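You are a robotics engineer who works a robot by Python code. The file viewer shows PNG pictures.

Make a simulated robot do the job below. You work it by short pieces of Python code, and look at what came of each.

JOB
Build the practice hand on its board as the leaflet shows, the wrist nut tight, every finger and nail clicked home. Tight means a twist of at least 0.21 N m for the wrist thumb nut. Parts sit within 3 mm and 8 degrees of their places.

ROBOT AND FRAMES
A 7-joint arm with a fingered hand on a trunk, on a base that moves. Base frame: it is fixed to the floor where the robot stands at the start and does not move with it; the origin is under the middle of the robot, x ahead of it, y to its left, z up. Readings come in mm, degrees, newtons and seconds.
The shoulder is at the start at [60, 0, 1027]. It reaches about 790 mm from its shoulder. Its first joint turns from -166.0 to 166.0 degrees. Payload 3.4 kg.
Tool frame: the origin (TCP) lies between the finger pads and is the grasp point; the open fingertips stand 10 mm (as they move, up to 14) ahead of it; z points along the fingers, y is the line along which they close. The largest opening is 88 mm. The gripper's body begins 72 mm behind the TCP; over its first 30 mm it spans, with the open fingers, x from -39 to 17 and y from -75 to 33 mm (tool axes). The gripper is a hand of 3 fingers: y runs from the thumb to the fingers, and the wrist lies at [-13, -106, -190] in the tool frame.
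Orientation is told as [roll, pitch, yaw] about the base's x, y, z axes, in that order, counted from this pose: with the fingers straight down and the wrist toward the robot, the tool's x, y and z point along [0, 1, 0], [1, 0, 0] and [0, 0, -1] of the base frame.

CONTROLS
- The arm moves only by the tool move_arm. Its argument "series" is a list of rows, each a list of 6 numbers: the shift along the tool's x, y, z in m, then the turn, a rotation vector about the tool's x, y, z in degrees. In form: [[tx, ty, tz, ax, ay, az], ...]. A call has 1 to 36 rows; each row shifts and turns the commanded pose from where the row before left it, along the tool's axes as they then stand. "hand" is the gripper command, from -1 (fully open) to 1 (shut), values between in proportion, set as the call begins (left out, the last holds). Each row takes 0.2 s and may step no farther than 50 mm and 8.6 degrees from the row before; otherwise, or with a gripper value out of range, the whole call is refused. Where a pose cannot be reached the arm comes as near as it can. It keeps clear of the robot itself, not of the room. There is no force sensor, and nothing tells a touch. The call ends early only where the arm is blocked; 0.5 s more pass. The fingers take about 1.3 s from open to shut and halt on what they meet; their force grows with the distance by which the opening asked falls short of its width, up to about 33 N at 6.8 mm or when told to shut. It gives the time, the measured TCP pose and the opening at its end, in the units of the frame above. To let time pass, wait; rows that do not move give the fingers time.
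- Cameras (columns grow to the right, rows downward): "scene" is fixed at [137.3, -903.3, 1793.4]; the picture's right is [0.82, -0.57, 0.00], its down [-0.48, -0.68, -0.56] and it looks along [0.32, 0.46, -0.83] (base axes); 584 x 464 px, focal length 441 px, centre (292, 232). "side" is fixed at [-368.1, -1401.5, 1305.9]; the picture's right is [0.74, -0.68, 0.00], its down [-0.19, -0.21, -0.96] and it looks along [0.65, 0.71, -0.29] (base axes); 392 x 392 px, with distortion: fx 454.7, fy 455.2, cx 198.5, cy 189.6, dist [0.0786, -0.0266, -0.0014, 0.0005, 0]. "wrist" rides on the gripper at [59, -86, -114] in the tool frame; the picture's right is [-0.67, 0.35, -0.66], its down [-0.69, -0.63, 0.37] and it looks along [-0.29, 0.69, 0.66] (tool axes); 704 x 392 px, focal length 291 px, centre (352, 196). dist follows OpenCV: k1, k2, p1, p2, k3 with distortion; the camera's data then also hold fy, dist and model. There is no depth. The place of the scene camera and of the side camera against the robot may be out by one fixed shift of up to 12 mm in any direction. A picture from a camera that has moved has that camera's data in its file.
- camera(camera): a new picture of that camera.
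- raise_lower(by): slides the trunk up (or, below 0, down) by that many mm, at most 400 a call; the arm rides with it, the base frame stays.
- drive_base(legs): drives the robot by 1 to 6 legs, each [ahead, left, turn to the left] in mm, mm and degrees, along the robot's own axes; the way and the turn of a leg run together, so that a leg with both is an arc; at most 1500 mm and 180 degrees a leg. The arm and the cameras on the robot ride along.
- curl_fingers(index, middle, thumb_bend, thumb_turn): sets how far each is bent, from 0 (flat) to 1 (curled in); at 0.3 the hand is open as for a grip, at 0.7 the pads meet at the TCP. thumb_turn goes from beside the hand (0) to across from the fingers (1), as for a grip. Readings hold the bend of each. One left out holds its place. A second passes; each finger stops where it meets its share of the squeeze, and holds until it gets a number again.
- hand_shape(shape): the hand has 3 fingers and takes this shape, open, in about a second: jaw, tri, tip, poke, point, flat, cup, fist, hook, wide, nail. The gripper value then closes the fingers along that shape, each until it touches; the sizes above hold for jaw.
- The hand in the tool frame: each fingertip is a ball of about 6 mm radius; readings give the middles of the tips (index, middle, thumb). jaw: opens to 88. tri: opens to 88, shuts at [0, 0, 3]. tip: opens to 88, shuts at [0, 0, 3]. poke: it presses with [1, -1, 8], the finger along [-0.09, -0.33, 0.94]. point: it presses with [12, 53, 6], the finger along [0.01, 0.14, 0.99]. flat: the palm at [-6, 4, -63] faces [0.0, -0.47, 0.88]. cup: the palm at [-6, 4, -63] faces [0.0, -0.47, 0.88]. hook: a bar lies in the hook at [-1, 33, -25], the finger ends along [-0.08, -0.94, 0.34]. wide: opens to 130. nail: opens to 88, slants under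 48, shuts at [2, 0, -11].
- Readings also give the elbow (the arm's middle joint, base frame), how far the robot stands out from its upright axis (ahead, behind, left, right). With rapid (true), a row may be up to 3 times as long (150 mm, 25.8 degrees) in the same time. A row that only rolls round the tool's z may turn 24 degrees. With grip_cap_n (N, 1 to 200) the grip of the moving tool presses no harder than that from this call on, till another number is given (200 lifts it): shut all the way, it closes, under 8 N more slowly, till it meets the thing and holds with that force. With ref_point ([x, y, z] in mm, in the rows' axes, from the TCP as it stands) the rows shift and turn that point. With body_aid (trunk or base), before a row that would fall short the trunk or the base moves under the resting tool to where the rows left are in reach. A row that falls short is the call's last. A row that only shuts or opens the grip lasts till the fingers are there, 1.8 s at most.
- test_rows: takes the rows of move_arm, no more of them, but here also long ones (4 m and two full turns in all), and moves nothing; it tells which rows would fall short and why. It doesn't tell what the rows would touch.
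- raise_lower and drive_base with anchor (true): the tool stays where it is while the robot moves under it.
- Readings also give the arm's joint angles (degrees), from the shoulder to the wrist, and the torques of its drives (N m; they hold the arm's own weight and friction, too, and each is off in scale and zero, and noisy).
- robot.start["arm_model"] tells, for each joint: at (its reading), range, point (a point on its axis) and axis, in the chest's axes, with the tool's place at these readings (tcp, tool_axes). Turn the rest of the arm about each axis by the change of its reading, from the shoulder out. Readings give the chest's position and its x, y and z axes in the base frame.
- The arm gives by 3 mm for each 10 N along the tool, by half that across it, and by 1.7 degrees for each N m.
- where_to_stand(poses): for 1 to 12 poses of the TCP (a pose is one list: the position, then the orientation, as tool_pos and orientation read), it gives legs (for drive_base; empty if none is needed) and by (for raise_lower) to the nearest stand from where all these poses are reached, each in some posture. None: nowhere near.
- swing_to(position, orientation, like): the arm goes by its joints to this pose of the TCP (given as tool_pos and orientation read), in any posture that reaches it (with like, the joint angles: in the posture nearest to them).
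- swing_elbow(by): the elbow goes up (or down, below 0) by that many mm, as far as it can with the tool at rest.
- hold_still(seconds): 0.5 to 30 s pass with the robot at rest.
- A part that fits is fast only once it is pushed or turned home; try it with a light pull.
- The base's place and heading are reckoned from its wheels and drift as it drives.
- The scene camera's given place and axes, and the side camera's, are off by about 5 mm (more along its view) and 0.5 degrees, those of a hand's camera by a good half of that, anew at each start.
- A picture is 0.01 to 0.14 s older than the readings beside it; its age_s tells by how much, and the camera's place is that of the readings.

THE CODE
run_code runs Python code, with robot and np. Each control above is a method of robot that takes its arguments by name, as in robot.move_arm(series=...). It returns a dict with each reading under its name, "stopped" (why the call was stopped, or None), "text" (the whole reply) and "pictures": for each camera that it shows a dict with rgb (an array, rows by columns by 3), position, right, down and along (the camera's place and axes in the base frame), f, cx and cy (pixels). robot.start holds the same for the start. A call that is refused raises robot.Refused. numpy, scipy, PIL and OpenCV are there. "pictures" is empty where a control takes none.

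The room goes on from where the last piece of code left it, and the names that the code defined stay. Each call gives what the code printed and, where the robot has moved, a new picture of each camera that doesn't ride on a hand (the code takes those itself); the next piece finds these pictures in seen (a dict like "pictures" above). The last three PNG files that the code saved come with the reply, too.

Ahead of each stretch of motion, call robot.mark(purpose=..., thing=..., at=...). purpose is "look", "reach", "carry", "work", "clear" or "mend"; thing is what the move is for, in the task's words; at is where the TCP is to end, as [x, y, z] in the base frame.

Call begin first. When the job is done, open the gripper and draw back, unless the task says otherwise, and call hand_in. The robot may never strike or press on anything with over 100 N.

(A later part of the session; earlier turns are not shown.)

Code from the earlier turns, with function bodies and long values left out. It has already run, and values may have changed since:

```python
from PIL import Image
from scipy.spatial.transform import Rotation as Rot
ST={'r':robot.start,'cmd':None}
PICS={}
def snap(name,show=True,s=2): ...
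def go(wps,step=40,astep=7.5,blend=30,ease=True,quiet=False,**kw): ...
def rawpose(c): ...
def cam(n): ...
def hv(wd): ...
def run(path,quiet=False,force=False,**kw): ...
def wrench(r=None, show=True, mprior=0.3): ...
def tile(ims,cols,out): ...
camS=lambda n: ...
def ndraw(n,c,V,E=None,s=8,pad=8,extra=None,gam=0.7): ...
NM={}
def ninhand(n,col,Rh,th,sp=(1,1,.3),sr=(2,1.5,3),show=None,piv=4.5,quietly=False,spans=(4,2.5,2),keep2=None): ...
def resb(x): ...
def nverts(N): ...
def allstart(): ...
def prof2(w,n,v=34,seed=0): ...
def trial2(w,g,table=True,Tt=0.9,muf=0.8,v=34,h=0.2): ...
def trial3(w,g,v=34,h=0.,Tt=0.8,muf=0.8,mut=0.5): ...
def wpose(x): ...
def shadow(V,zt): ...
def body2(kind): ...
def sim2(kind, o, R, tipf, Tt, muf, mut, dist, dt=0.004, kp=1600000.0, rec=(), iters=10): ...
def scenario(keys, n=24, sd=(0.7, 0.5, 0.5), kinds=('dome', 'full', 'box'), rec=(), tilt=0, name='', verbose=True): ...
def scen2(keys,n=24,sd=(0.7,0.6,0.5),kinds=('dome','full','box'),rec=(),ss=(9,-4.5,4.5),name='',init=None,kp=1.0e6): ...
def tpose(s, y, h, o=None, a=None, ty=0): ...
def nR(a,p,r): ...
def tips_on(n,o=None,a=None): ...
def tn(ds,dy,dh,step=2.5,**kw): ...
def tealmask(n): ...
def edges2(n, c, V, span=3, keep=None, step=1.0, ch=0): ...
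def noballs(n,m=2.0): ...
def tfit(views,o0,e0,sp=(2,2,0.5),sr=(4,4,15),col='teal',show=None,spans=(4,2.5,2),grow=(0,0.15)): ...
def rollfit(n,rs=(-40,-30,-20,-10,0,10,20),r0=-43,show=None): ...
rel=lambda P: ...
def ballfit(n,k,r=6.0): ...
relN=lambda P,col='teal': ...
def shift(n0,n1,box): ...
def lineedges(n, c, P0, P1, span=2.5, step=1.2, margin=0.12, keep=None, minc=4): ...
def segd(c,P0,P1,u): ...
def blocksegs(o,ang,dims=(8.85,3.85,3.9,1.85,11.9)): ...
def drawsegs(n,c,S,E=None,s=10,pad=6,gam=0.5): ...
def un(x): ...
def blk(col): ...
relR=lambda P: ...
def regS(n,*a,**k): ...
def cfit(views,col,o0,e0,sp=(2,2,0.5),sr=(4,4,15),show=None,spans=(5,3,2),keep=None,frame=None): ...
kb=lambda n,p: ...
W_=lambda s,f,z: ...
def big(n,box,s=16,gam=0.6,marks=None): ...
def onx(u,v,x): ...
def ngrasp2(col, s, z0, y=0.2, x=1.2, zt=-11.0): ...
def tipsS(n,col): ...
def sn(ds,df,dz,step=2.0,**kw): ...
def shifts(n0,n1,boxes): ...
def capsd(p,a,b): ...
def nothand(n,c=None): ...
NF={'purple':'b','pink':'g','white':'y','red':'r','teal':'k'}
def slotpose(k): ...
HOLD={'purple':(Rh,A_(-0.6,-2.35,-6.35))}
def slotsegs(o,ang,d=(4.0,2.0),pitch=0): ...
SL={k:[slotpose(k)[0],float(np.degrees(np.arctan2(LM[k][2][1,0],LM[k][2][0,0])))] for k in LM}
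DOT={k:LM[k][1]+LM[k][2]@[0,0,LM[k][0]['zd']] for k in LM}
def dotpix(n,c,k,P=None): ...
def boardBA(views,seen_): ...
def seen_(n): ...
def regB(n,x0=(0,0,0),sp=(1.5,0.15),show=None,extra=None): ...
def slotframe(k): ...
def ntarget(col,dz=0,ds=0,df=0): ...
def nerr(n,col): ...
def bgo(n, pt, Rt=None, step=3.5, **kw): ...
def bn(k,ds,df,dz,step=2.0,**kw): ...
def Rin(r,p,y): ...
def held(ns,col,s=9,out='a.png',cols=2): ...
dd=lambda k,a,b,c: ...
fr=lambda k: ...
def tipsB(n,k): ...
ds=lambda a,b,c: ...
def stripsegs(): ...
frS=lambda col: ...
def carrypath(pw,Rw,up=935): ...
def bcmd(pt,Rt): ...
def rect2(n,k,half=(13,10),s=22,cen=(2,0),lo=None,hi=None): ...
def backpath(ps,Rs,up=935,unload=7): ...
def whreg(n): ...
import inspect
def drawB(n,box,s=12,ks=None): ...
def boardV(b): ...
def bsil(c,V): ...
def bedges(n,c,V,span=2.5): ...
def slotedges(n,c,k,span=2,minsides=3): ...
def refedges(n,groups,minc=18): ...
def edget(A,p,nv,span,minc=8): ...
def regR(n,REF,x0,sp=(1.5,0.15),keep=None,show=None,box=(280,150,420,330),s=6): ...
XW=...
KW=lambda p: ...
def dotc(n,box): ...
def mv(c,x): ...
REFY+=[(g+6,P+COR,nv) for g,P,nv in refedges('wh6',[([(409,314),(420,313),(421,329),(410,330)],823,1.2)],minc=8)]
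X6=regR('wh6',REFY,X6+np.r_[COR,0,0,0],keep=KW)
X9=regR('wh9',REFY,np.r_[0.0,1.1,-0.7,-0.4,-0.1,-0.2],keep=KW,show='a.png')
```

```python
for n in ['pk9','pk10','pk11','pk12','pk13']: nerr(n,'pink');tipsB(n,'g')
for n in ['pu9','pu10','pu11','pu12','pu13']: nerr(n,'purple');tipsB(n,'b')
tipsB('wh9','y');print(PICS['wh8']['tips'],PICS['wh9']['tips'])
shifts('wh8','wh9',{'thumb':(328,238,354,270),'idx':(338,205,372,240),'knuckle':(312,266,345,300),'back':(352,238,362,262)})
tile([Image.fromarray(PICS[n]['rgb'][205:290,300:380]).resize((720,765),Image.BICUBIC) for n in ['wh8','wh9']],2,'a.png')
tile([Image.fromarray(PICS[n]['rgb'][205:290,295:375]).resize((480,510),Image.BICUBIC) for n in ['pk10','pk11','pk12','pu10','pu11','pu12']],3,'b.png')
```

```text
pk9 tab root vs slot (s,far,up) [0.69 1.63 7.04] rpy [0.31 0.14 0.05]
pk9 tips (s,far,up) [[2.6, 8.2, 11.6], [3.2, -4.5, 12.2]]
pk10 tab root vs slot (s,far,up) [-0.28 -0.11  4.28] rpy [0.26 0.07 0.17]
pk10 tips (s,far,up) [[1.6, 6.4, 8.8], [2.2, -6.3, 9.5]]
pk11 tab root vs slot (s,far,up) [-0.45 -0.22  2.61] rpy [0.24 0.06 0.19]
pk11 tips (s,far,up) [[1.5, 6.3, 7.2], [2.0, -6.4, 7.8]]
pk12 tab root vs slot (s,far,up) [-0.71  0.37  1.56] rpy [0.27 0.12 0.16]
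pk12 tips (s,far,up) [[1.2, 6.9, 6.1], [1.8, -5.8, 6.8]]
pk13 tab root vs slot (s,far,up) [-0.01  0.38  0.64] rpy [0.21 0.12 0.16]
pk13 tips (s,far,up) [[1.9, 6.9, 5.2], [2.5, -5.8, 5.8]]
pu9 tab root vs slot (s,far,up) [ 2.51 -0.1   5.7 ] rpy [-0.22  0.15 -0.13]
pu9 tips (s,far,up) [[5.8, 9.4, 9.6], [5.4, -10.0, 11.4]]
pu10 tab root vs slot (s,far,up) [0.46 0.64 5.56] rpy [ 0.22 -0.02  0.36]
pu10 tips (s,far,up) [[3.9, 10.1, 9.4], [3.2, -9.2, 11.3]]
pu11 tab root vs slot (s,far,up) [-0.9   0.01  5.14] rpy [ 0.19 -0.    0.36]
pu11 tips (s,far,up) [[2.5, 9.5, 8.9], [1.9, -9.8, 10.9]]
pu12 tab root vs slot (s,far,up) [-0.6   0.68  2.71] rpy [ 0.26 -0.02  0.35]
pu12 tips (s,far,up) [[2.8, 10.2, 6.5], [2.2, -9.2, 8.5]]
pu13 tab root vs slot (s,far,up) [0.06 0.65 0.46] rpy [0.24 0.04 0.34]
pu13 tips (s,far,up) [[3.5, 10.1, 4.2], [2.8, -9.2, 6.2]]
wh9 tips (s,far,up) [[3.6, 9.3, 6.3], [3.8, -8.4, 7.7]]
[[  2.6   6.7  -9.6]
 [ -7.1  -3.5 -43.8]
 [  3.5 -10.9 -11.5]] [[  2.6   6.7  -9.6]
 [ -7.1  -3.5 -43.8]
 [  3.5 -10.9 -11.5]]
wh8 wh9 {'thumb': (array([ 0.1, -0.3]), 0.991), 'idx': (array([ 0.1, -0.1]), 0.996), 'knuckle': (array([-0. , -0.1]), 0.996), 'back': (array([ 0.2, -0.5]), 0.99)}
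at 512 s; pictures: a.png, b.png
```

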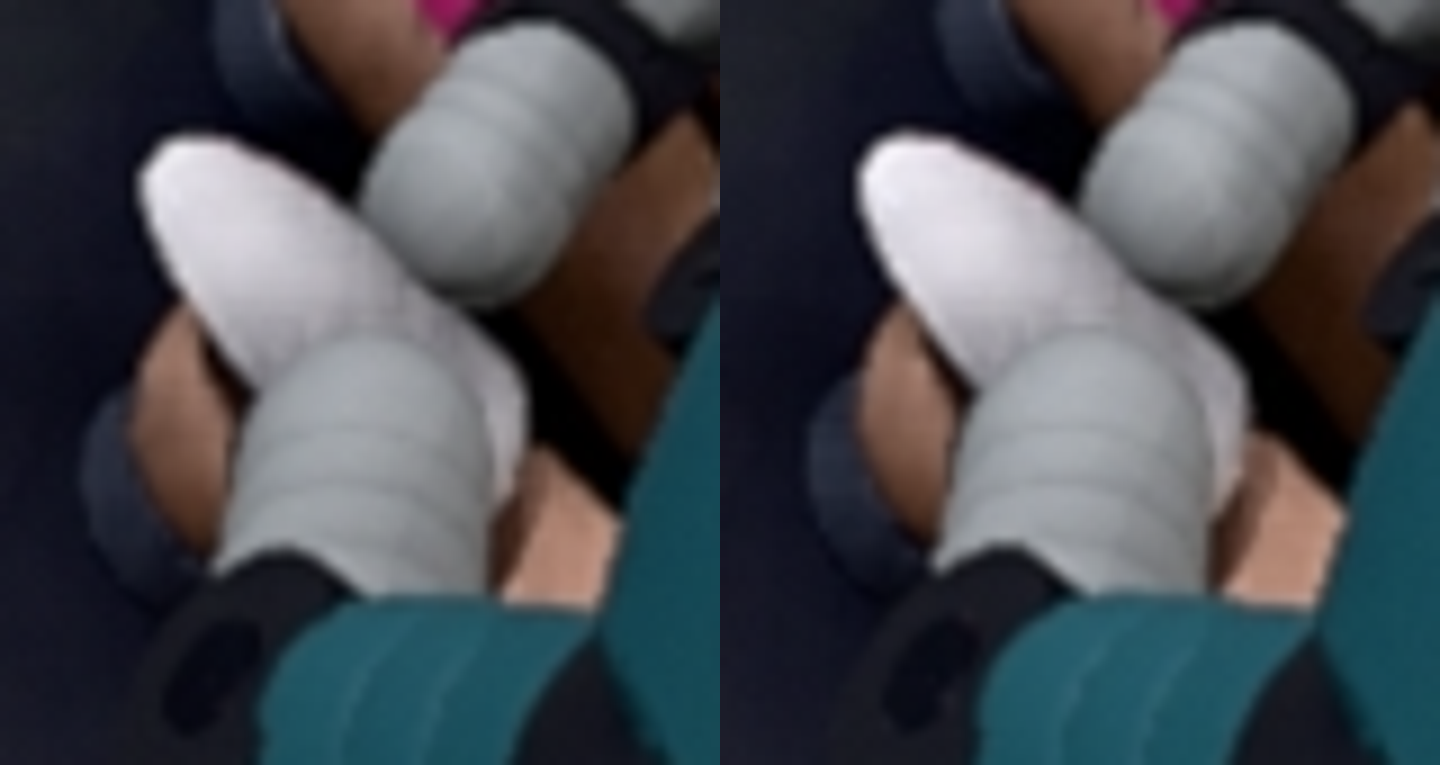

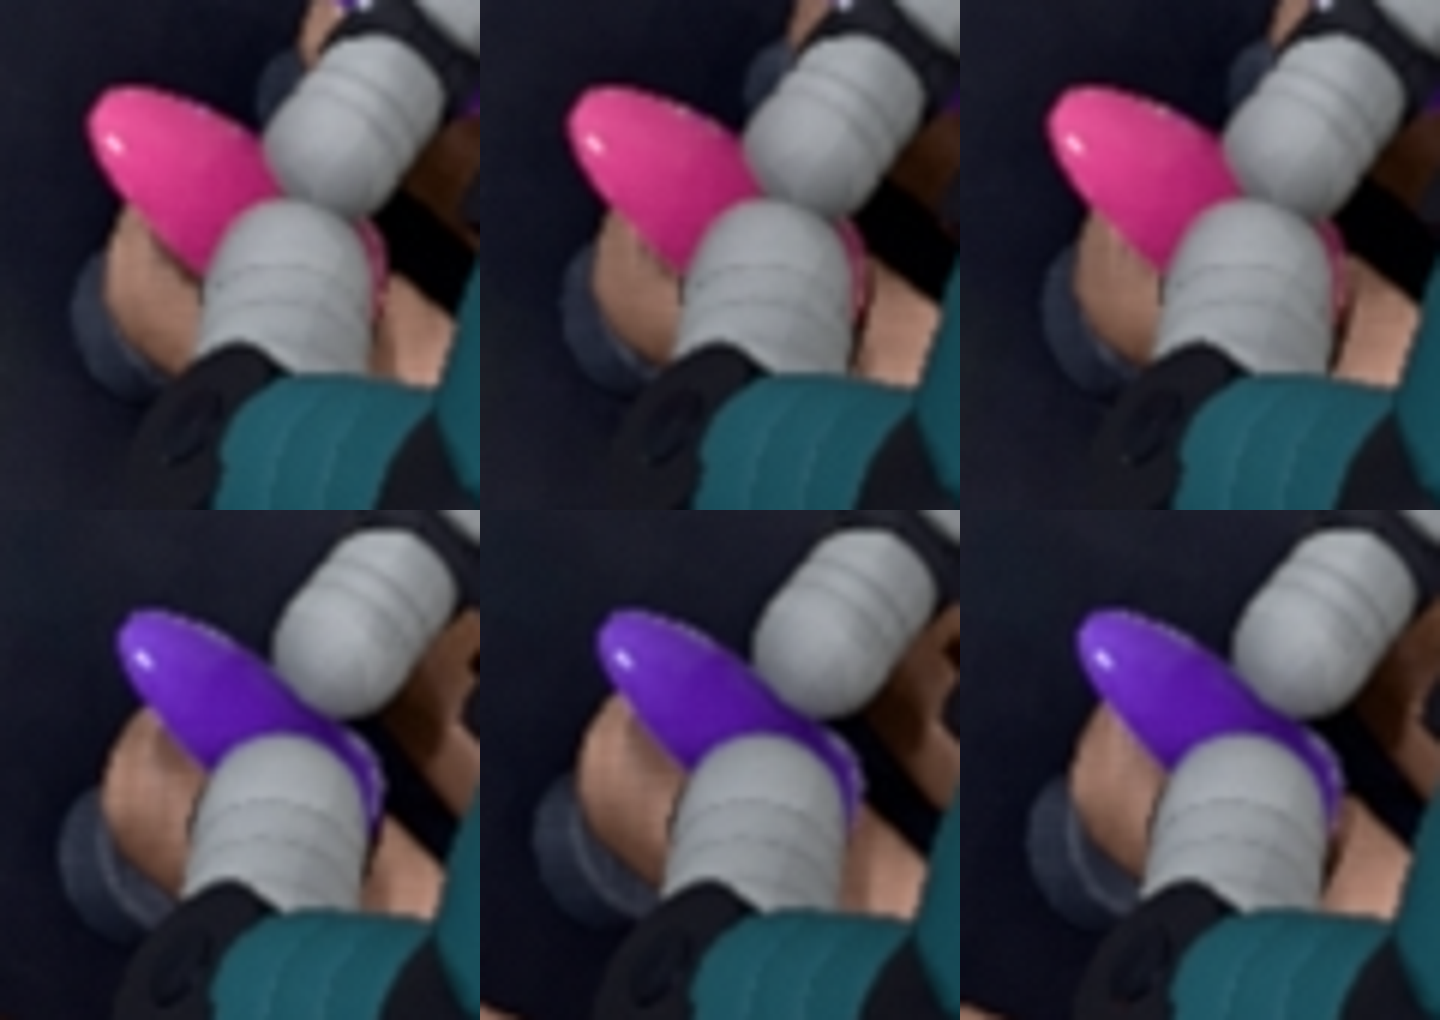

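```python
p,R=ST['cmd'];go([(p+dd('y',0,0.2,1.0),R),(p+dd('y',-0.1,1.0,1.0),R)],step=1.2,blend=0.6);wrench();snap('wh10',show=False);X10=regR('wh10',REFY,X9,keep=KW);nerr('wh10','white');shifts('wh8','wh10',{'nail':(314,219,335,238),'back':(352,238,362,262)})
```

```text
t 513.8 pos [439.8, 27.5, 815.2] ori [1.2, -2.3, 94.3] w 5.7 stop None | cmd [440.9  27.  815.5] [ 1.2 -2.5 94. ]
   q [-22.9, 54.2, 40.8, 85.2, -3.3, 22.3, -48.9] tq [-0.52, -11.51, 3.38, -4.39, 0.14, -0.17, 0.01] chest [113.9, -451.5, 1022.1]
   F [-0.1 -0.3  0.5] Mz -0.01 +- 0.08 resid [-0.11 -0.28 -0.02 -0.13 -0.02  0.04  0.01]
wh10 regR [-0.25  1.32  0.08 -0.7  -0.41 -0.05] sd [0.06 0.04 0.12] tp [435.5   33.81 815.06] {0: (33, 0.04), 1: (16, 0.09), 2: (6, 0.04), 4: (31, 0.32), 5: (21, 0.26)}
wh10 tab root vs slot (s,far,up) [-0.99  0.73  3.97] rpy [0.93 0.32 0.2 ]
wh8 wh10 {'nail': (array([ 0.3, -0.6]), 0.996), 'back': (array([ 0.1, -0.3]), 0.987)}
at 514 s; pictures: scene, side
```

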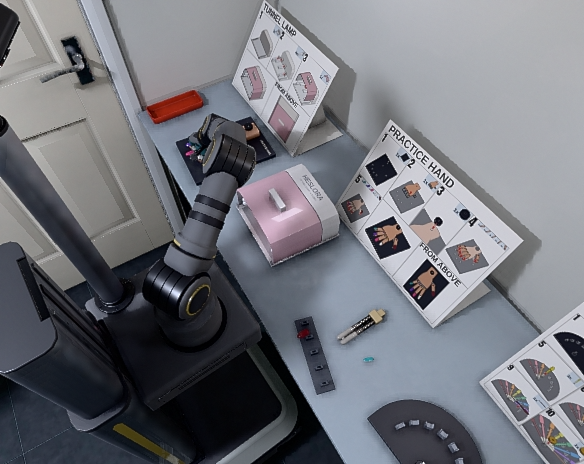

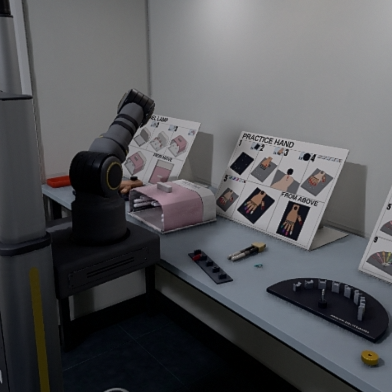

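```python
p,R=ST['cmd'];go([(p+dd('y',0.7,-0.3,-0.2),R),(p+dd('y',0.7,-0.3,-1.8),R)],step=1.2,blend=0.6);wrench();snap('wh11',show=False);X11=regR('wh11',REFY,X10,keep=KW,show='a.png');nerr('wh11','white');shifts('wh10','wh11',{'nail':(314,219,335,238),'back':(352,238,362,262),'thumb':(328,238,354,270)})
```

```text
t 515.0 pos [438.4, 26.8, 812.2] ori [1.2, -2.3, 94.3] w 5.5 stop None | cmd [440.2  26.7 813.7] [ 1.2 -2.5 94. ]
   q [-22.9, 54.3, 40.7, 85.6, -3.3, 21.8, -49.0] tq [-0.53, -10.83, 3.82, -3.87, 0.2, -0.29, 0.0] chest [113.9, -451.6, 1022.1]
   F [-0.3  0.9 -0.8] Mz -0.00 +- 0.08 resid [-0.12  0.4   0.4   0.36  0.04 -0.08  0.  ]
wh11 regR [ 0.62  0.86  0.27 -0.69 -0.43 -0.09] sd [0.05 0.04 0.12] tp [434.28  33.3  813.08] {0: (32, 0.06), 1: (16, 0.09), 2: (5, 0.04), 4: (28, 0.36), 5: (20, 0.3)}
wh11 tab root vs slot (s,far,up) [0.28 0.33 2.  ] rpy [0.92 0.38 0.18]
wh10 wh11 {'nail': (array([0.3, 2.2]), 0.986), 'back': (array([ 0.9, -0.2]), 0.96), 'thumb': (array([1.8, 1.7]), 0.987)}
at 515 s; pictures: scene, side, a.png
```

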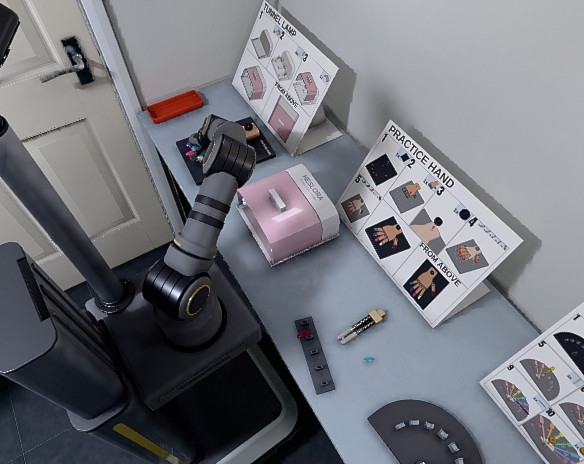

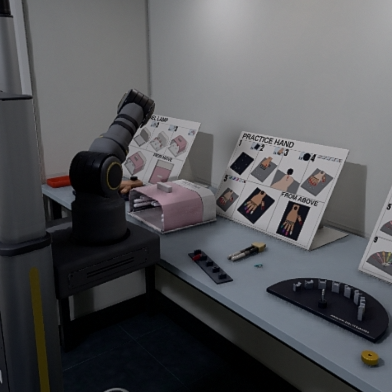

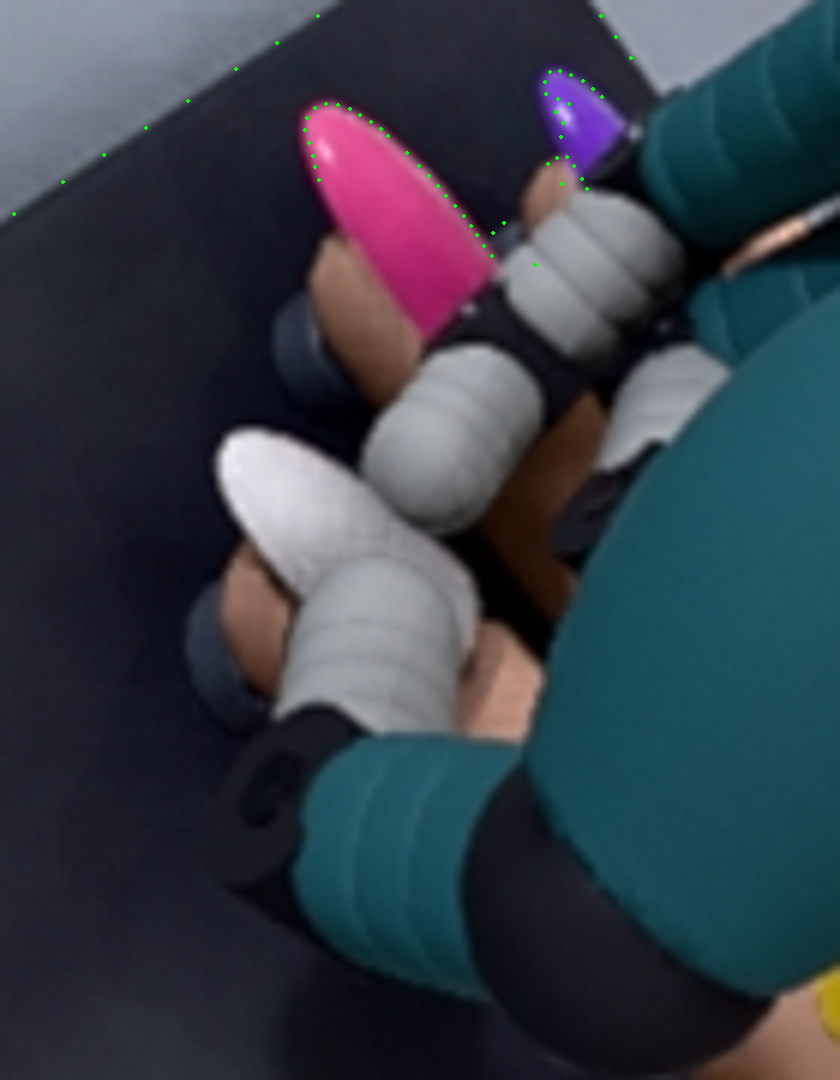

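```python
print(PICS['wh11']['tips'])
def nabs(n,col,ab):
    c=cam(n);so,sR=slotframe(NF[col]);Rh,th=ab;e=(c['tp']+c['tR']@th-so)@sR*[1,-1,1];a=Rot.from_matrix(sR.T@c['tR']@Rh).as_euler('xyz',degrees=True)
    with np.printoptions(precision=2,suppress=True): print('   ',n,'fit vs slot (s,far,up)',e,'rpy',a)
    return e
for n in ['wh8','wh9','wh10','wh11']:
    b=ninhand(n,'white',*HOLD['white'],show='a.png' if n=='wh11' else None);nabs(n,'white',b)
```

```text
[[  2.6   6.7  -9.6]
 [ -7.1  -3.5 -43.8]
 [  1.8 -12.8 -11.8]]
wh8 nail in hand dx [-0.07 -0.43 -0.01  0.35 -0.25  0.71 -0.14] N 59 rms 0.26 origin [-0.79 -2.97 -7.3 ] rpy [ 2.86  1.02 -1.31]
    wh8 fit vs slot (s,far,up) [0.5  0.41 3.86] rpy [ 0.51 -0.25  0.79]
wh9 nail in hand dx [-0.02 -0.49  0.04  1.27  0.48  0.72 -0.06] N 61 rms 0.32 origin [-0.74 -2.91 -7.4 ] rpy [ 3.79  1.74 -1.25]
    wh9 fit vs slot (s,far,up) [-0.05 -0.11  3.72] rpy [2.09 0.61 0.94]
wh10 nail in hand dx [-0.07 -0.72  0.04  0.52 -0.02 -0.43 -0.09] N 65 rms 0.31 origin [-0.79 -2.77 -7.36] rpy [ 3.01  1.3  -2.43]
    wh10 fit vs slot (s,far,up) [-1.06  1.42  4.  ] rpy [ 1.45  0.3  -0.23]
wh11 nail in hand dx [-0.75 -0.15  0.04  2.53  0.86  0.37 -0.09] N 58 rms 0.28 origin [-1.46 -3.31 -7.46] rpy [ 5.04  2.14 -1.58]
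    wh11 fit vs slot (s,far,up) [-0.48  0.5   2.1 ] rpy [3.46 1.22 0.58]
at 515 s; pictures: a.png
```

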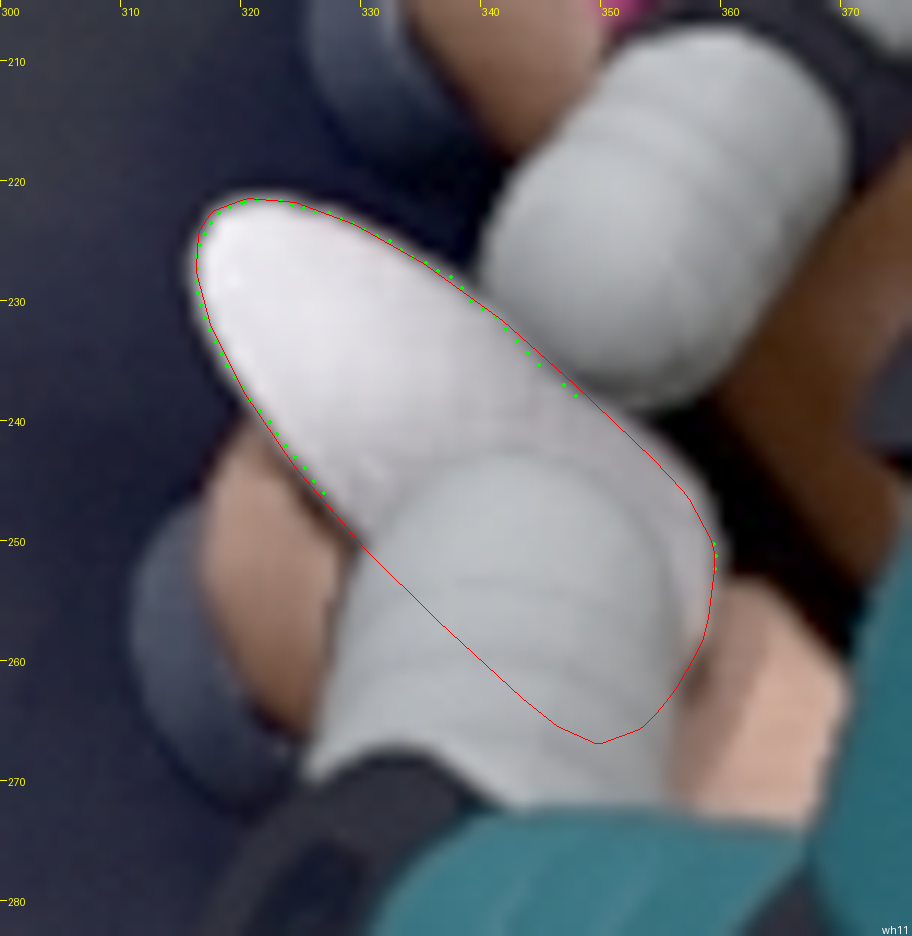

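```python
bn('y',-0.5,0,-1.7,step=1.5);wrench();snap('wh12',show=False);X12=regR('wh12',REFY,X11,keep=KW);nerr('wh12','white');shifts('wh11','wh12',{'nail':(314,219,335,238),'back':(352,238,362,262),'thumb':(328,238,354,270)})
b=ninhand('wh12','white',*HOLD['white'],show='a.png',keep2=None,spans=(4,3,2.5));nabs('wh12','white',b);tipsB('wh12','y')
```

```text
t 515.7 pos [439.9, 26.2, 811.6] ori [1.1, -2.4, 94.4] w 5.4 stop None | cmd [440.7  26.7 812. ] [ 1.2 -2.5 94. ]
   q [-22.9, 54.5, 40.8, 85.5, -3.3, 21.7, -49.1] tq [0.14, -10.72, 3.64, -3.9, 0.09, -0.3, -0.05] chest [113.9, -451.6, 1022.1]
   F [ 0.4  0.3 -0.8] Mz 0.03 +- 0.08 resid [ 0.55  0.52  0.21  0.32 -0.07 -0.09 -0.05]
wh12 regR [-1.22  2.04  0.23 -0.8  -0.42 -0.1 ] sd [0.05 0.04 0.12] tp [434.6   33.4  812.29] {0: (31, 0.04), 1: (16, 0.1), 2: (5, 0.05), 4: (28, 0.36), 5: (18, 0.37)}
wh12 tab root vs slot (s,far,up) [-0.03  0.4   1.2 ] rpy [0.94 0.44 0.19]
wh11 wh12 {'nail': (array([-0. ,  0.1]), 0.999), 'back': (array([-0.3, -0.2]), 0.99), 'thumb': (array([-0.1,  0.1]), 0.991)}
wh12 nail in hand dx [-0.63 -0.03 -0.01  1.43 -0.03  0.57 -0.19] N 55 rms 0.30 origin [-1.33 -3.41 -7.34] rpy [ 3.94  1.24 -1.44]
    wh12 fit vs slot (s,far,up) [-0.66  0.47  1.19] rpy [2.37 0.39 0.76]
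wh12 tips (s,far,up) [[3.6, 10.4, 3.8], [2.0, -9.2, 5.4]]
at 516 s; pictures: scene, side, a.png
```

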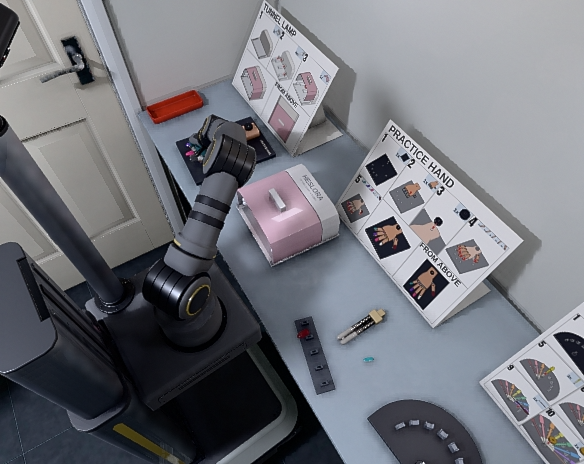

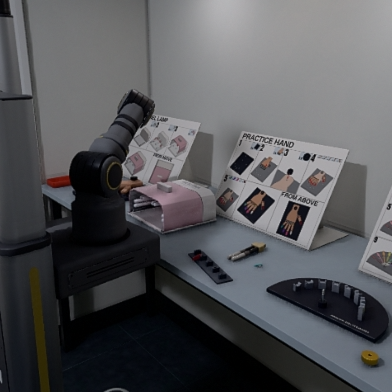

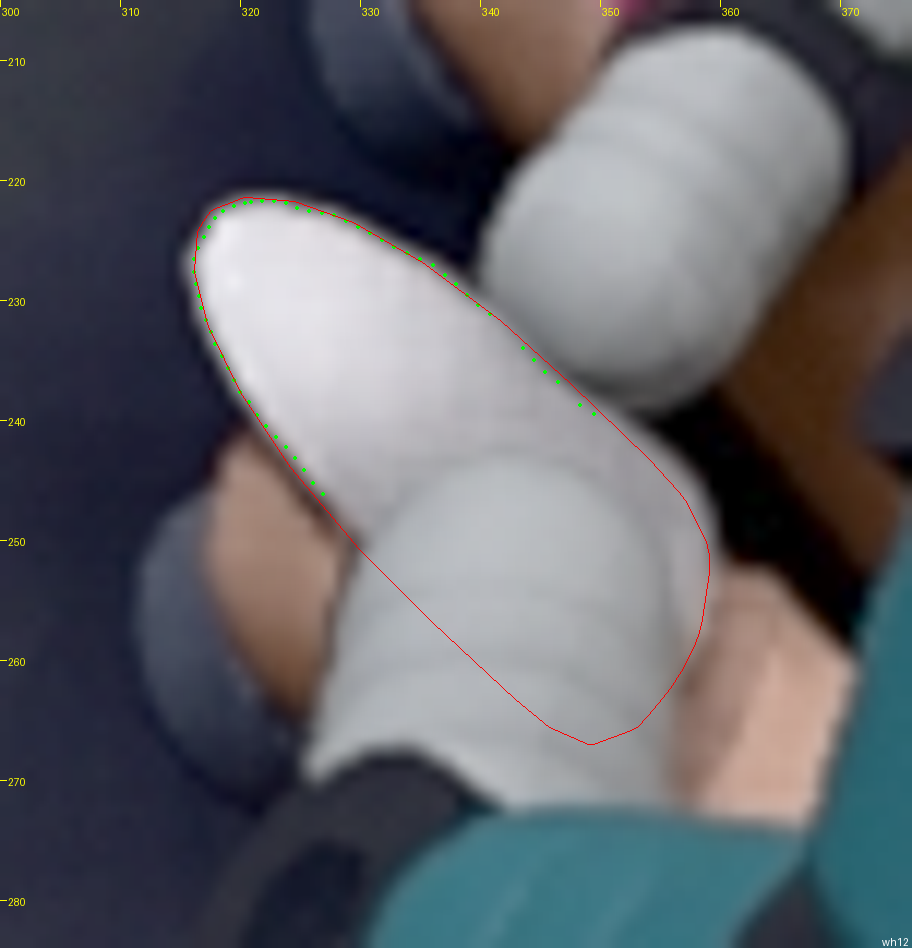

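```python
bn('y',0,0,-1.5,step=1.5);wrench();snap('wh13',show=False);X13=regR('wh13',REFY,X11,keep=KW);nerr('wh13','white');shifts('wh12','wh13',{'nail':(314,219,335,238),'back':(352,238,362,262),'thumb':(328,238,354,270)})
b=ninhand('wh13','white',*HOLD['white'],show='a.png');nabs('wh13','white',b);tipsB('wh13','y')
```

```text
t 516.3 pos [438.4, 26.9, 809.6] ori [1.1, -2.4, 94.4] w 5.7 stop None | cmd [440.7  26.7 810.5] [ 1.2 -2.5 94. ]
   q [-22.9, 54.7, 40.7, 85.4, -3.4, 21.6, -49.2] tq [-0.08, -10.09, 2.27, -4.6, -0.12, -0.56, -0.1] chest [113.5, -451.8, 1022.2]
   F [ 2.2  2.3 -3.9] Mz 0.03 +- 0.08 resid [ 0.33  1.19 -1.13 -0.38 -0.28 -0.36 -0.1 ]
wh13 regR [-0.25  1.21  1.09 -0.8  -0.42 -0.17] sd [0.05 0.04 0.12] tp [434.51  33.36 811.31] {0: (31, 0.05), 1: (16, 0.1), 2: (5, 0.06), 4: (28, 0.32), 5: (17, 0.23)}
wh13 tab root vs slot (s,far,up) [0.05 0.38 0.23] rpy [0.95 0.42 0.2 ]
wh12 wh13 {'nail': (array([-0.7,  0.3]), 0.998), 'back': (array([-0.1,  0.1]), 0.996), 'thumb': (array([-0.1,  0.1]), 0.987)}
wh13 nail in hand dx [-0.57  0.17 -0.01  0.38  0.4   1.68 -0.04] N 53 rms 0.26 origin [-1.27 -3.52 -7.38] rpy [ 2.92  1.62 -0.3 ]
    wh13 fit vs slot (s,far,up) [-0.52  0.33  0.25] rpy [1.35 0.79 1.89]
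wh13 tips (s,far,up) [[4.4, 9.7, 3.2], [2.1, -9.2, 4.4]]
at 516 s; pictures: scene, side, a.png
```

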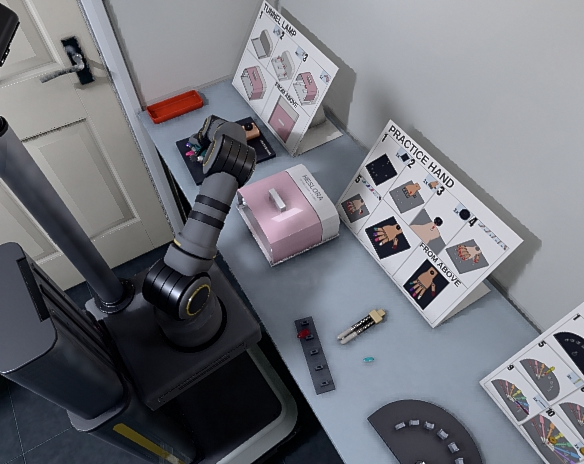

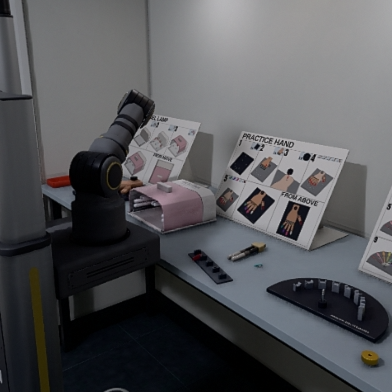

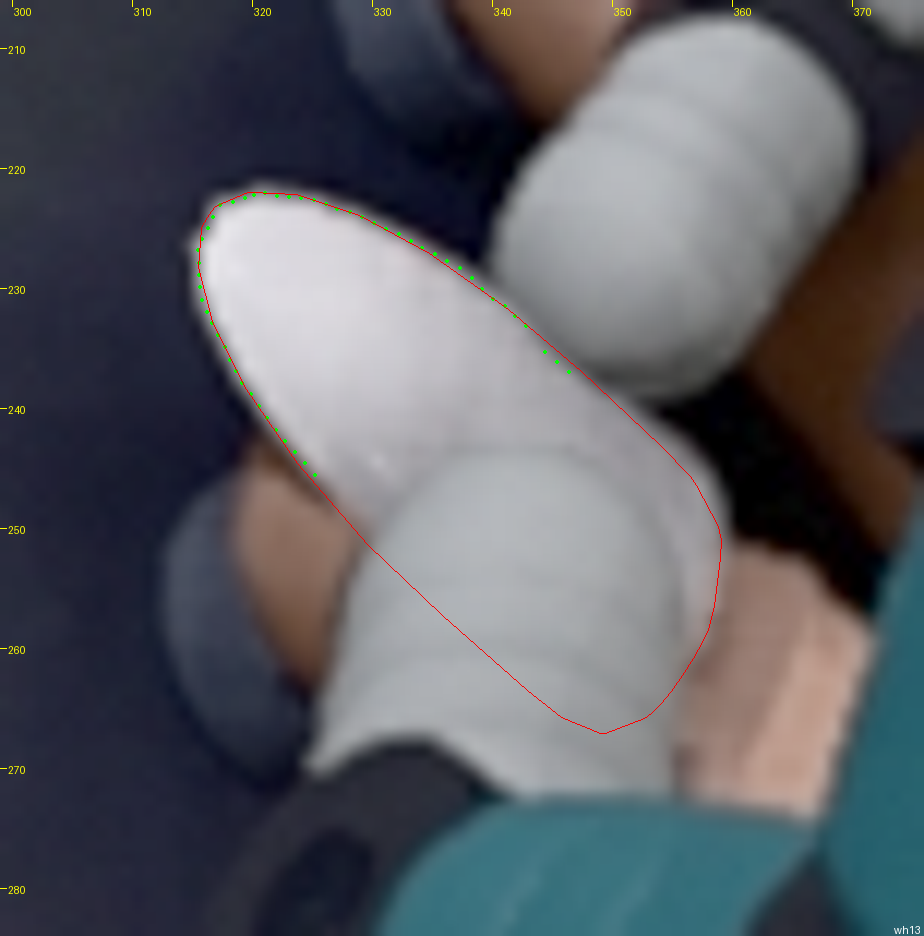

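```python
robot.mark(purpose='clear',thing='white nail',at=[float(v) for v in (ST['cmd'][0]+[0,0,10]).round(0)])
p,R=ST['cmd'];pa=[(p+dd('y',0,-0.3,0.3),R),(p+dd('y',0,-0.7,0.5),R),(p+dd('y',0,-1.0,0.6),R),(p+dd('y',0,-1.0,0.7),R)]
run(pa,hand=hv(15),grip_cap_n=20);print(ST['r']['fingertips']);wrench();snap('wh14',show=False);X14=regR('wh14',REFY,X11,keep=KW,show='a.png');tipsB('wh14','y')
```

```text
t 517.8 pos [439.3, 27.3, 809.1] ori [1.2, -2.4, 94.3] w 16.3 stop None | cmd [440.7  25.7 811.2] [ 1.2 -2.5 94. ]
   q [-22.8, 54.8, 40.8, 85.3, -3.4, 21.7, -49.3] tq [-0.64, -11.12, 3.72, -3.93, 0.17, -0.16, -0.01] chest [113.9, -451.6, 1022.1]
[[1.8, 13.0, -10.6], [-7.5, -3.5, -41.0], [1.6, -14.3, -11.9]]
   F [-0.5  0.2 -0.2] Mz 0.02 +- 0.08 resid [-0.23  0.14  0.28  0.28  0.01  0.05 -0.01]
wh14 regR [ 0.28  1.49  0.21 -0.78 -0.43 -0.11] sd [0.05 0.04 0.12] tp [435.75  33.01 810.49] {0: (32, 0.06), 1: (16, 0.12), 2: (6, 0.07), 4: (30, 0.33), 5: (18, 0.32)}
wh14 tips (s,far,up) [[1.9, 16.2, 3.2], [0.6, -11.1, 3.7]]
at 518 s; pictures: scene, side, a.png
```

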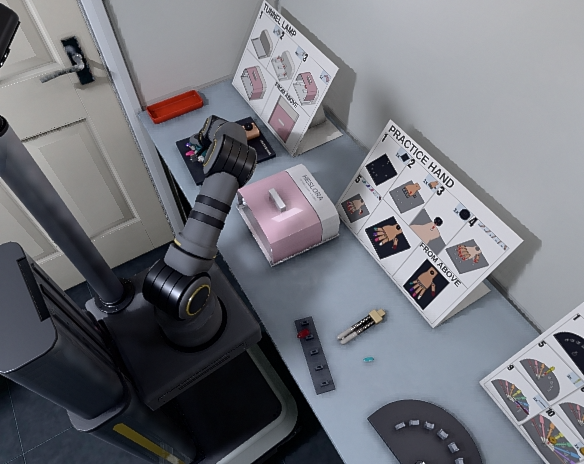

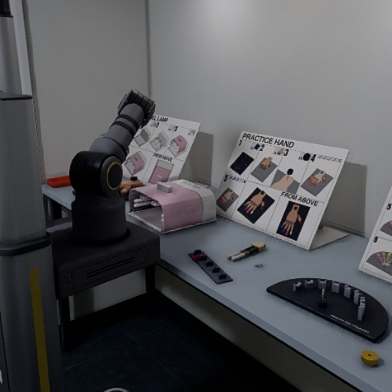

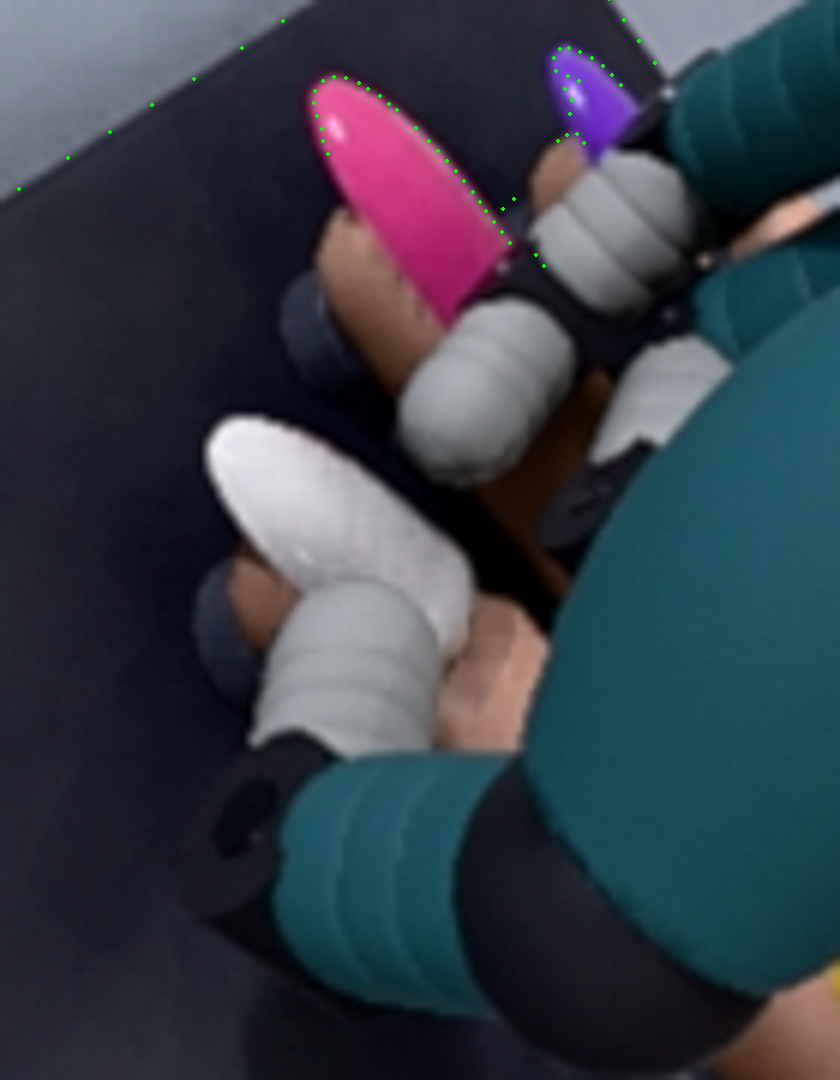

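```python
for n in ['pk14','pk15','pk16']: tipsB(n,'g');print(PICS[n]['tips'][[0,2]].tolist(),PICS[n]['width'])
p,R=ST['cmd'];go([(p+dd('y',0,-1.8,0.3),R),(p+dd('y',0,-2.2,4),R),(p+dd('y',0,-1.5,9.5),R)],step=3,blend=1.5);wrench();snap('wh15',show=False);X15=regR('wh15',REFY,X11,keep=KW,show='a.png');tipsB('wh15','y')
```

```text
pk14 tips (s,far,up) [[-0.1, 15.2, 3.8], [3.5, -14.5, 4.8]]
[[2.2, 14.6, -10.6], [2.1, -15.3, -11.7]] 18.8
pk15 tips (s,far,up) [[0.2, 14.4, 4.7], [1.1, -0.4, 7.3]]
[[2.8, 8.4, -10.0], [1.9, -6.4, -12.7]] 4.0
pk16 tips (s,far,up) [[0.6, 14.4, 4.8], [1.5, -0.4, 7.3]]
[[2.8, 8.4, -10.0], [1.9, -6.4, -12.7]] 4.0
t 519.2 pos [440.7, 24.3, 820.6] ori [1.2, -2.3, 94.5] w 16.3 stop None | cmd [440.8  24.2 820.7] [ 1.2 -2.5 94. ]
   q [-22.1, 53.2, 41.3, 85.9, -3.1, 22.7, -49.0] tq [-0.12, -11.32, 3.58, -4.37, 0.14, -0.14, -0.04] chest [113.9, -451.6, 1022.1]
   F [ 0.  -0.8  1. ] Mz 0.05 +- 0.08 resid [ 0.29 -0.19  0.17 -0.08 -0.03  0.07 -0.04]
wh15 regR [-0.78  1.82 -0.48 -0.42 -0.43 -0.23] sd [0.06 0.04 0.1 ] tp [436.19  31.18 820.47] {0: (31, 0.09), 1: (16, 0.09), 2: (6, 0.08), 3: (10, 0.47), 4: (31, 0.28), 5: (22, 0.26)}
wh15 tips (s,far,up) [[1.3, 15.3, 14.3], [0.4, -13.1, 13.6]]
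at 519 s; pictures: scene, side, a.png
```

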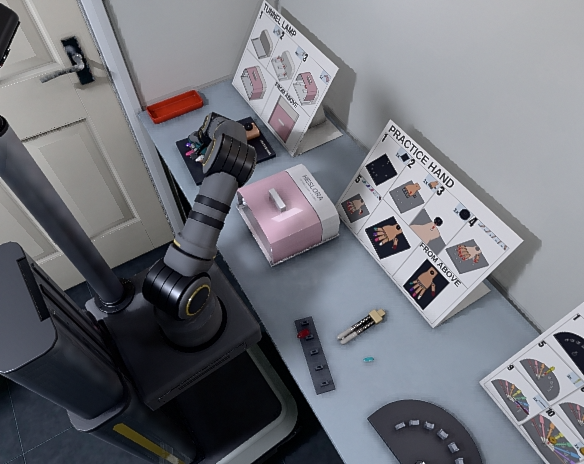

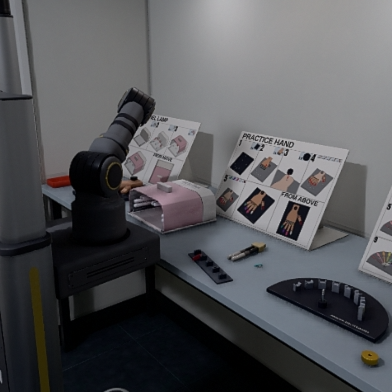

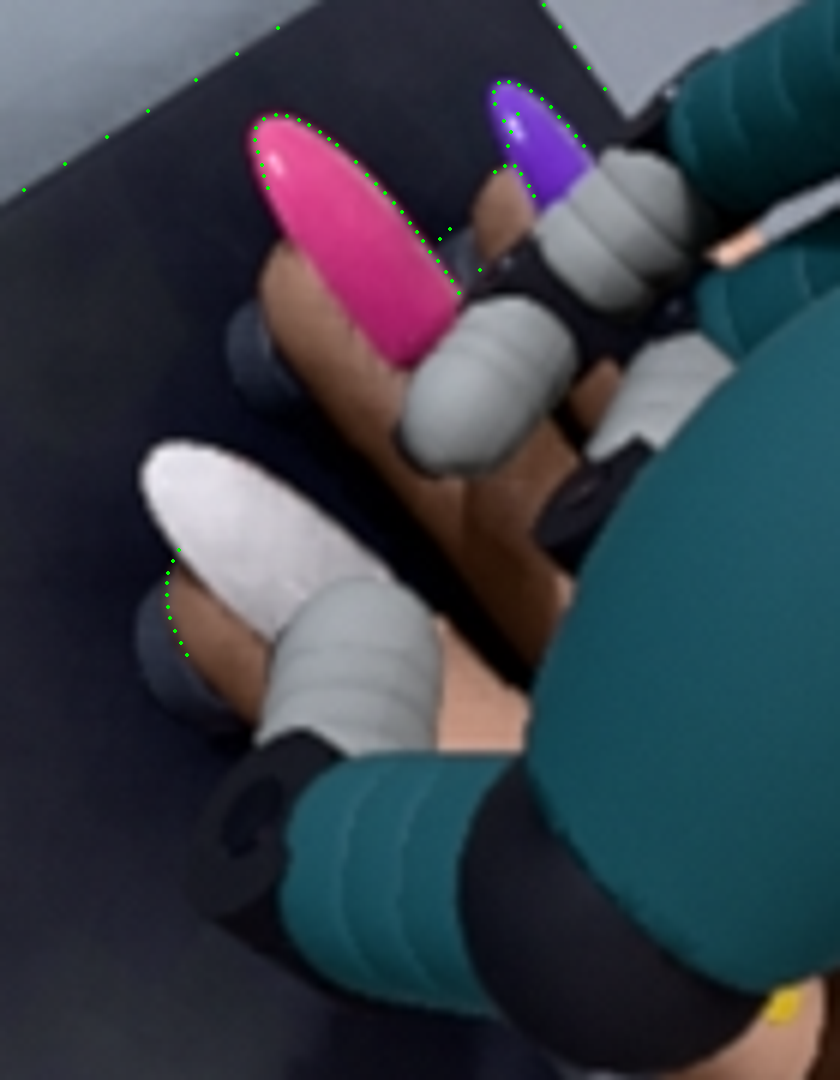

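```python
wo,we=cfit(['wh15','wh14'],'white',SL['y'][0]+[0,0,0.2],(SL['y'][1],0,0),sp=(2,2,0.3),sr=(4,2,3),frame=fr('y'))
p,R=ST['cmd'];robot.mark(purpose='work',thing='press the white nail home',at=[float(v) for v in (p+dd('y',0.5,3.3,-12)).round(0)])
run([(p+dd('y',0.1,0.8,0),R),(p+dd('y',0.3,2.0,-0.2),R),(p+dd('y',0.5,3.0,-0.6),R),(p+dd('y',0.5,3.3,-1.5),R),(p+dd('y',0.5,3.3,-2.7),R),(p+dd('y',0.5,3.3,-3.6),R)],hand=hv(2.5));wrench();snap('wh16',show=False);X16=regR('wh16',REFY,X11,keep=KW,show='a.png');tipsB('wh16','y');print(PICS['wh16']['tips'])
```

```text
['wh15', 'wh14'] white o [435.76  29.53 819.27] [0.1  0.06 0.94] ypr [-168.38   -0.62    1.81] sd [0.23 0.48 0.57 1.12 1.08 1.33] grow -0.03 [(70, 0.32), (84, 0.35)]
t 521.4 pos [439.0, 28.8, 815.8] ori [1.2, -2.4, 94.4] w 2.1 stop None | cmd [440.2  27.5 817.1] [ 1.2 -2.5 94. ]
   q [-23.1, 54.1, 40.8, 85.0, -3.3, 22.4, -48.7] tq [-0.49, -10.87, 3.38, -4.37, 0.13, -0.28, 0.01] chest [113.9, -451.5, 1022.1]
   F [ 0.2  0.7 -0.8] Mz -0.02 +- 0.08 resid [-0.08  0.38 -0.02 -0.1  -0.03 -0.07  0.01]
wh16 regR [-0.15  1.17 -0.26 -0.39 -0.52 -0.17] sd [0.06 0.04 0.1 ] tp [434.86  34.75 816.36] {0: (32, 0.14), 1: (16, 0.07), 2: (5, 0.08), 3: (7, 0.33), 4: (30, 0.25), 5: (21, 0.32)}
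wh16 tips (s,far,up) [[3.5, 13.0, 8.6], [1.8, -3.8, 8.6]]
[[  2.8   8.1 -10.3]
 [ -7.1  -2.9 -39.8]
 [  1.8  -8.7 -10.8]]
at 521 s; pictures: scene, side, a.png
```

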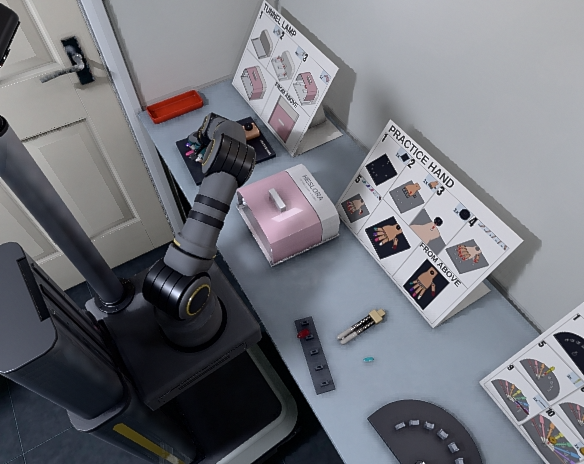

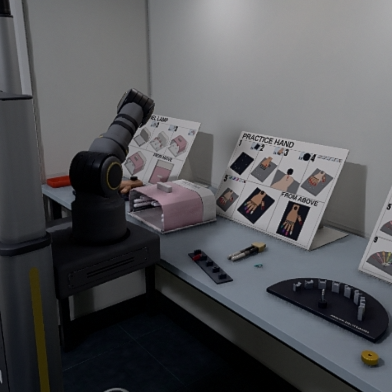

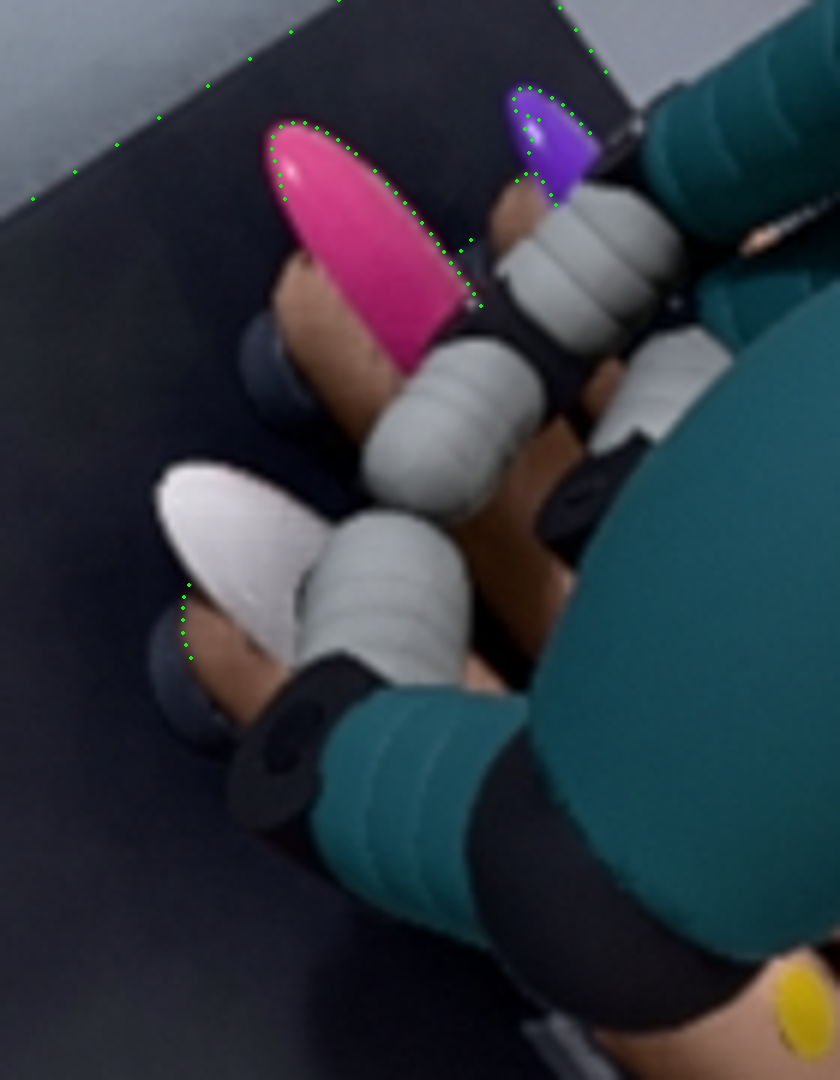

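```python
for vs in (['wh13'],['wh14'],['wh15'],['wh16'],['wh14','wh15','wh16']):
    wo,we=cfit(vs,'white',SL['y'][0]+[0,0,0.2],(SL['y'][1],0,0),sp=(2,2,0.2),sr=(6,1,2),frame=fr('y'))
V=nverts(NM['white'][0]);V1=V@nR(*we).T+wo;V2=V@nR(SL['y'][1],0,0).T+SL['y'][0]
tile([ndraw(n,cam(n),VV,None,10,pad=12) for VV in (V1,V2) for n in ['wh14','wh15','wh16']],3,'a.png')
print({k:(v[0].round(1).tolist(),round(v[1],1)) for k,v in SL.items()})
for k in SL: d=SL[k][0]-DOT[k];print(k,round(np.degrees(np.arctan2(d[1],d[0])),1))
for n,col,k in (('pk16','pink','g'),('pu24','purple','b'),('wh15','pink','g')): cfit([n],col,SL[k][0]+[0,0,0.2],(SL[k][1],0,0),sp=(2,2,0.2),sr=(6,1,2),frame=fr(k))
```

```text
['wh13'] white o [436.21  30.64 818.53] [-0.45  1.13  0.2 ] ypr [-169.24    0.19    0.86] sd [0.19 0.38 0.2  1.67 0.99 1.41] grow -0.03 [(42, 0.15)]
['wh14'] white o [436.04  30.43 818.51] [-0.26  0.93  0.18] ypr [-168.76    0.01    1.23] sd [0.11 0.2  0.2  0.89 0.75 1.28] grow -0.08 [(82, 0.27)]
['wh15'] white o [435.81  29.98 818.51] [0.01 0.5  0.18] ypr [-168.78    0.11    1.52] sd [0.17 0.18 0.2  1.02 0.97 1.38] grow -0.07 [(71, 0.15)]
['wh16'] white o [435.8   30.17 818.52] [0.01 0.7  0.19] ypr [-167.99    0.14    1.29] sd [0.18 0.24 0.2  1.21 0.99 1.37] grow -0.06 [(56, 0.18)]
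['wh14', 'wh15', 'wh16'] white o [435.83  29.79 818.97] [0.01 0.32 0.64] ypr [-168.35   -0.2     1.93] sd [0.16 0.33 0.39 0.78 0.75 1.11] grow 0.01 [(84, 0.42), (71, 0.28), (55, 0.26)]
{'y': ([435.9, 29.5, 818.3], np.float64(-174.8)), 'g': ([424.0, 62.9, 818.4], np.float64(175.3)), 'r': ([521.4, -20.3, 818.7], -142.7), 'b': ([437.3, 95.9, 817.8], np.float64(163.5)), 'k': ([463.6, 119.1, 817.8], np.float64(153.0))}
y -174.2
g 175.1
r -142.7
b 163.6
k 152.7
['pk16'] pink o [423.97  62.95 818.54] [0.04 0.09 0.18] ypr [176.2   -0.17   1.5 ] sd [0.19 0.21 0.2  1.08 0.98 1.22] grow -0.05 [(62, 0.37)]
['pu24'] purple o [437.3   95.93 817.99] [ 0.  -0.   0.2] ypr [163.5   0.    0. ] sd [2.  2.  0.2 6.  1.  2. ] grow 0.00 [(0, nan)]
['wh15'] pink o [423.48  63.53 818.46] [0.57 0.63 0.1 ] ypr [175.65   0.73  -2.78] sd [0.12 0.26 0.22 1.46 1.08 1.81] grow -0.56 [(93, 0.36)]
at 521 s; pictures: none, as the robot has not moved
```

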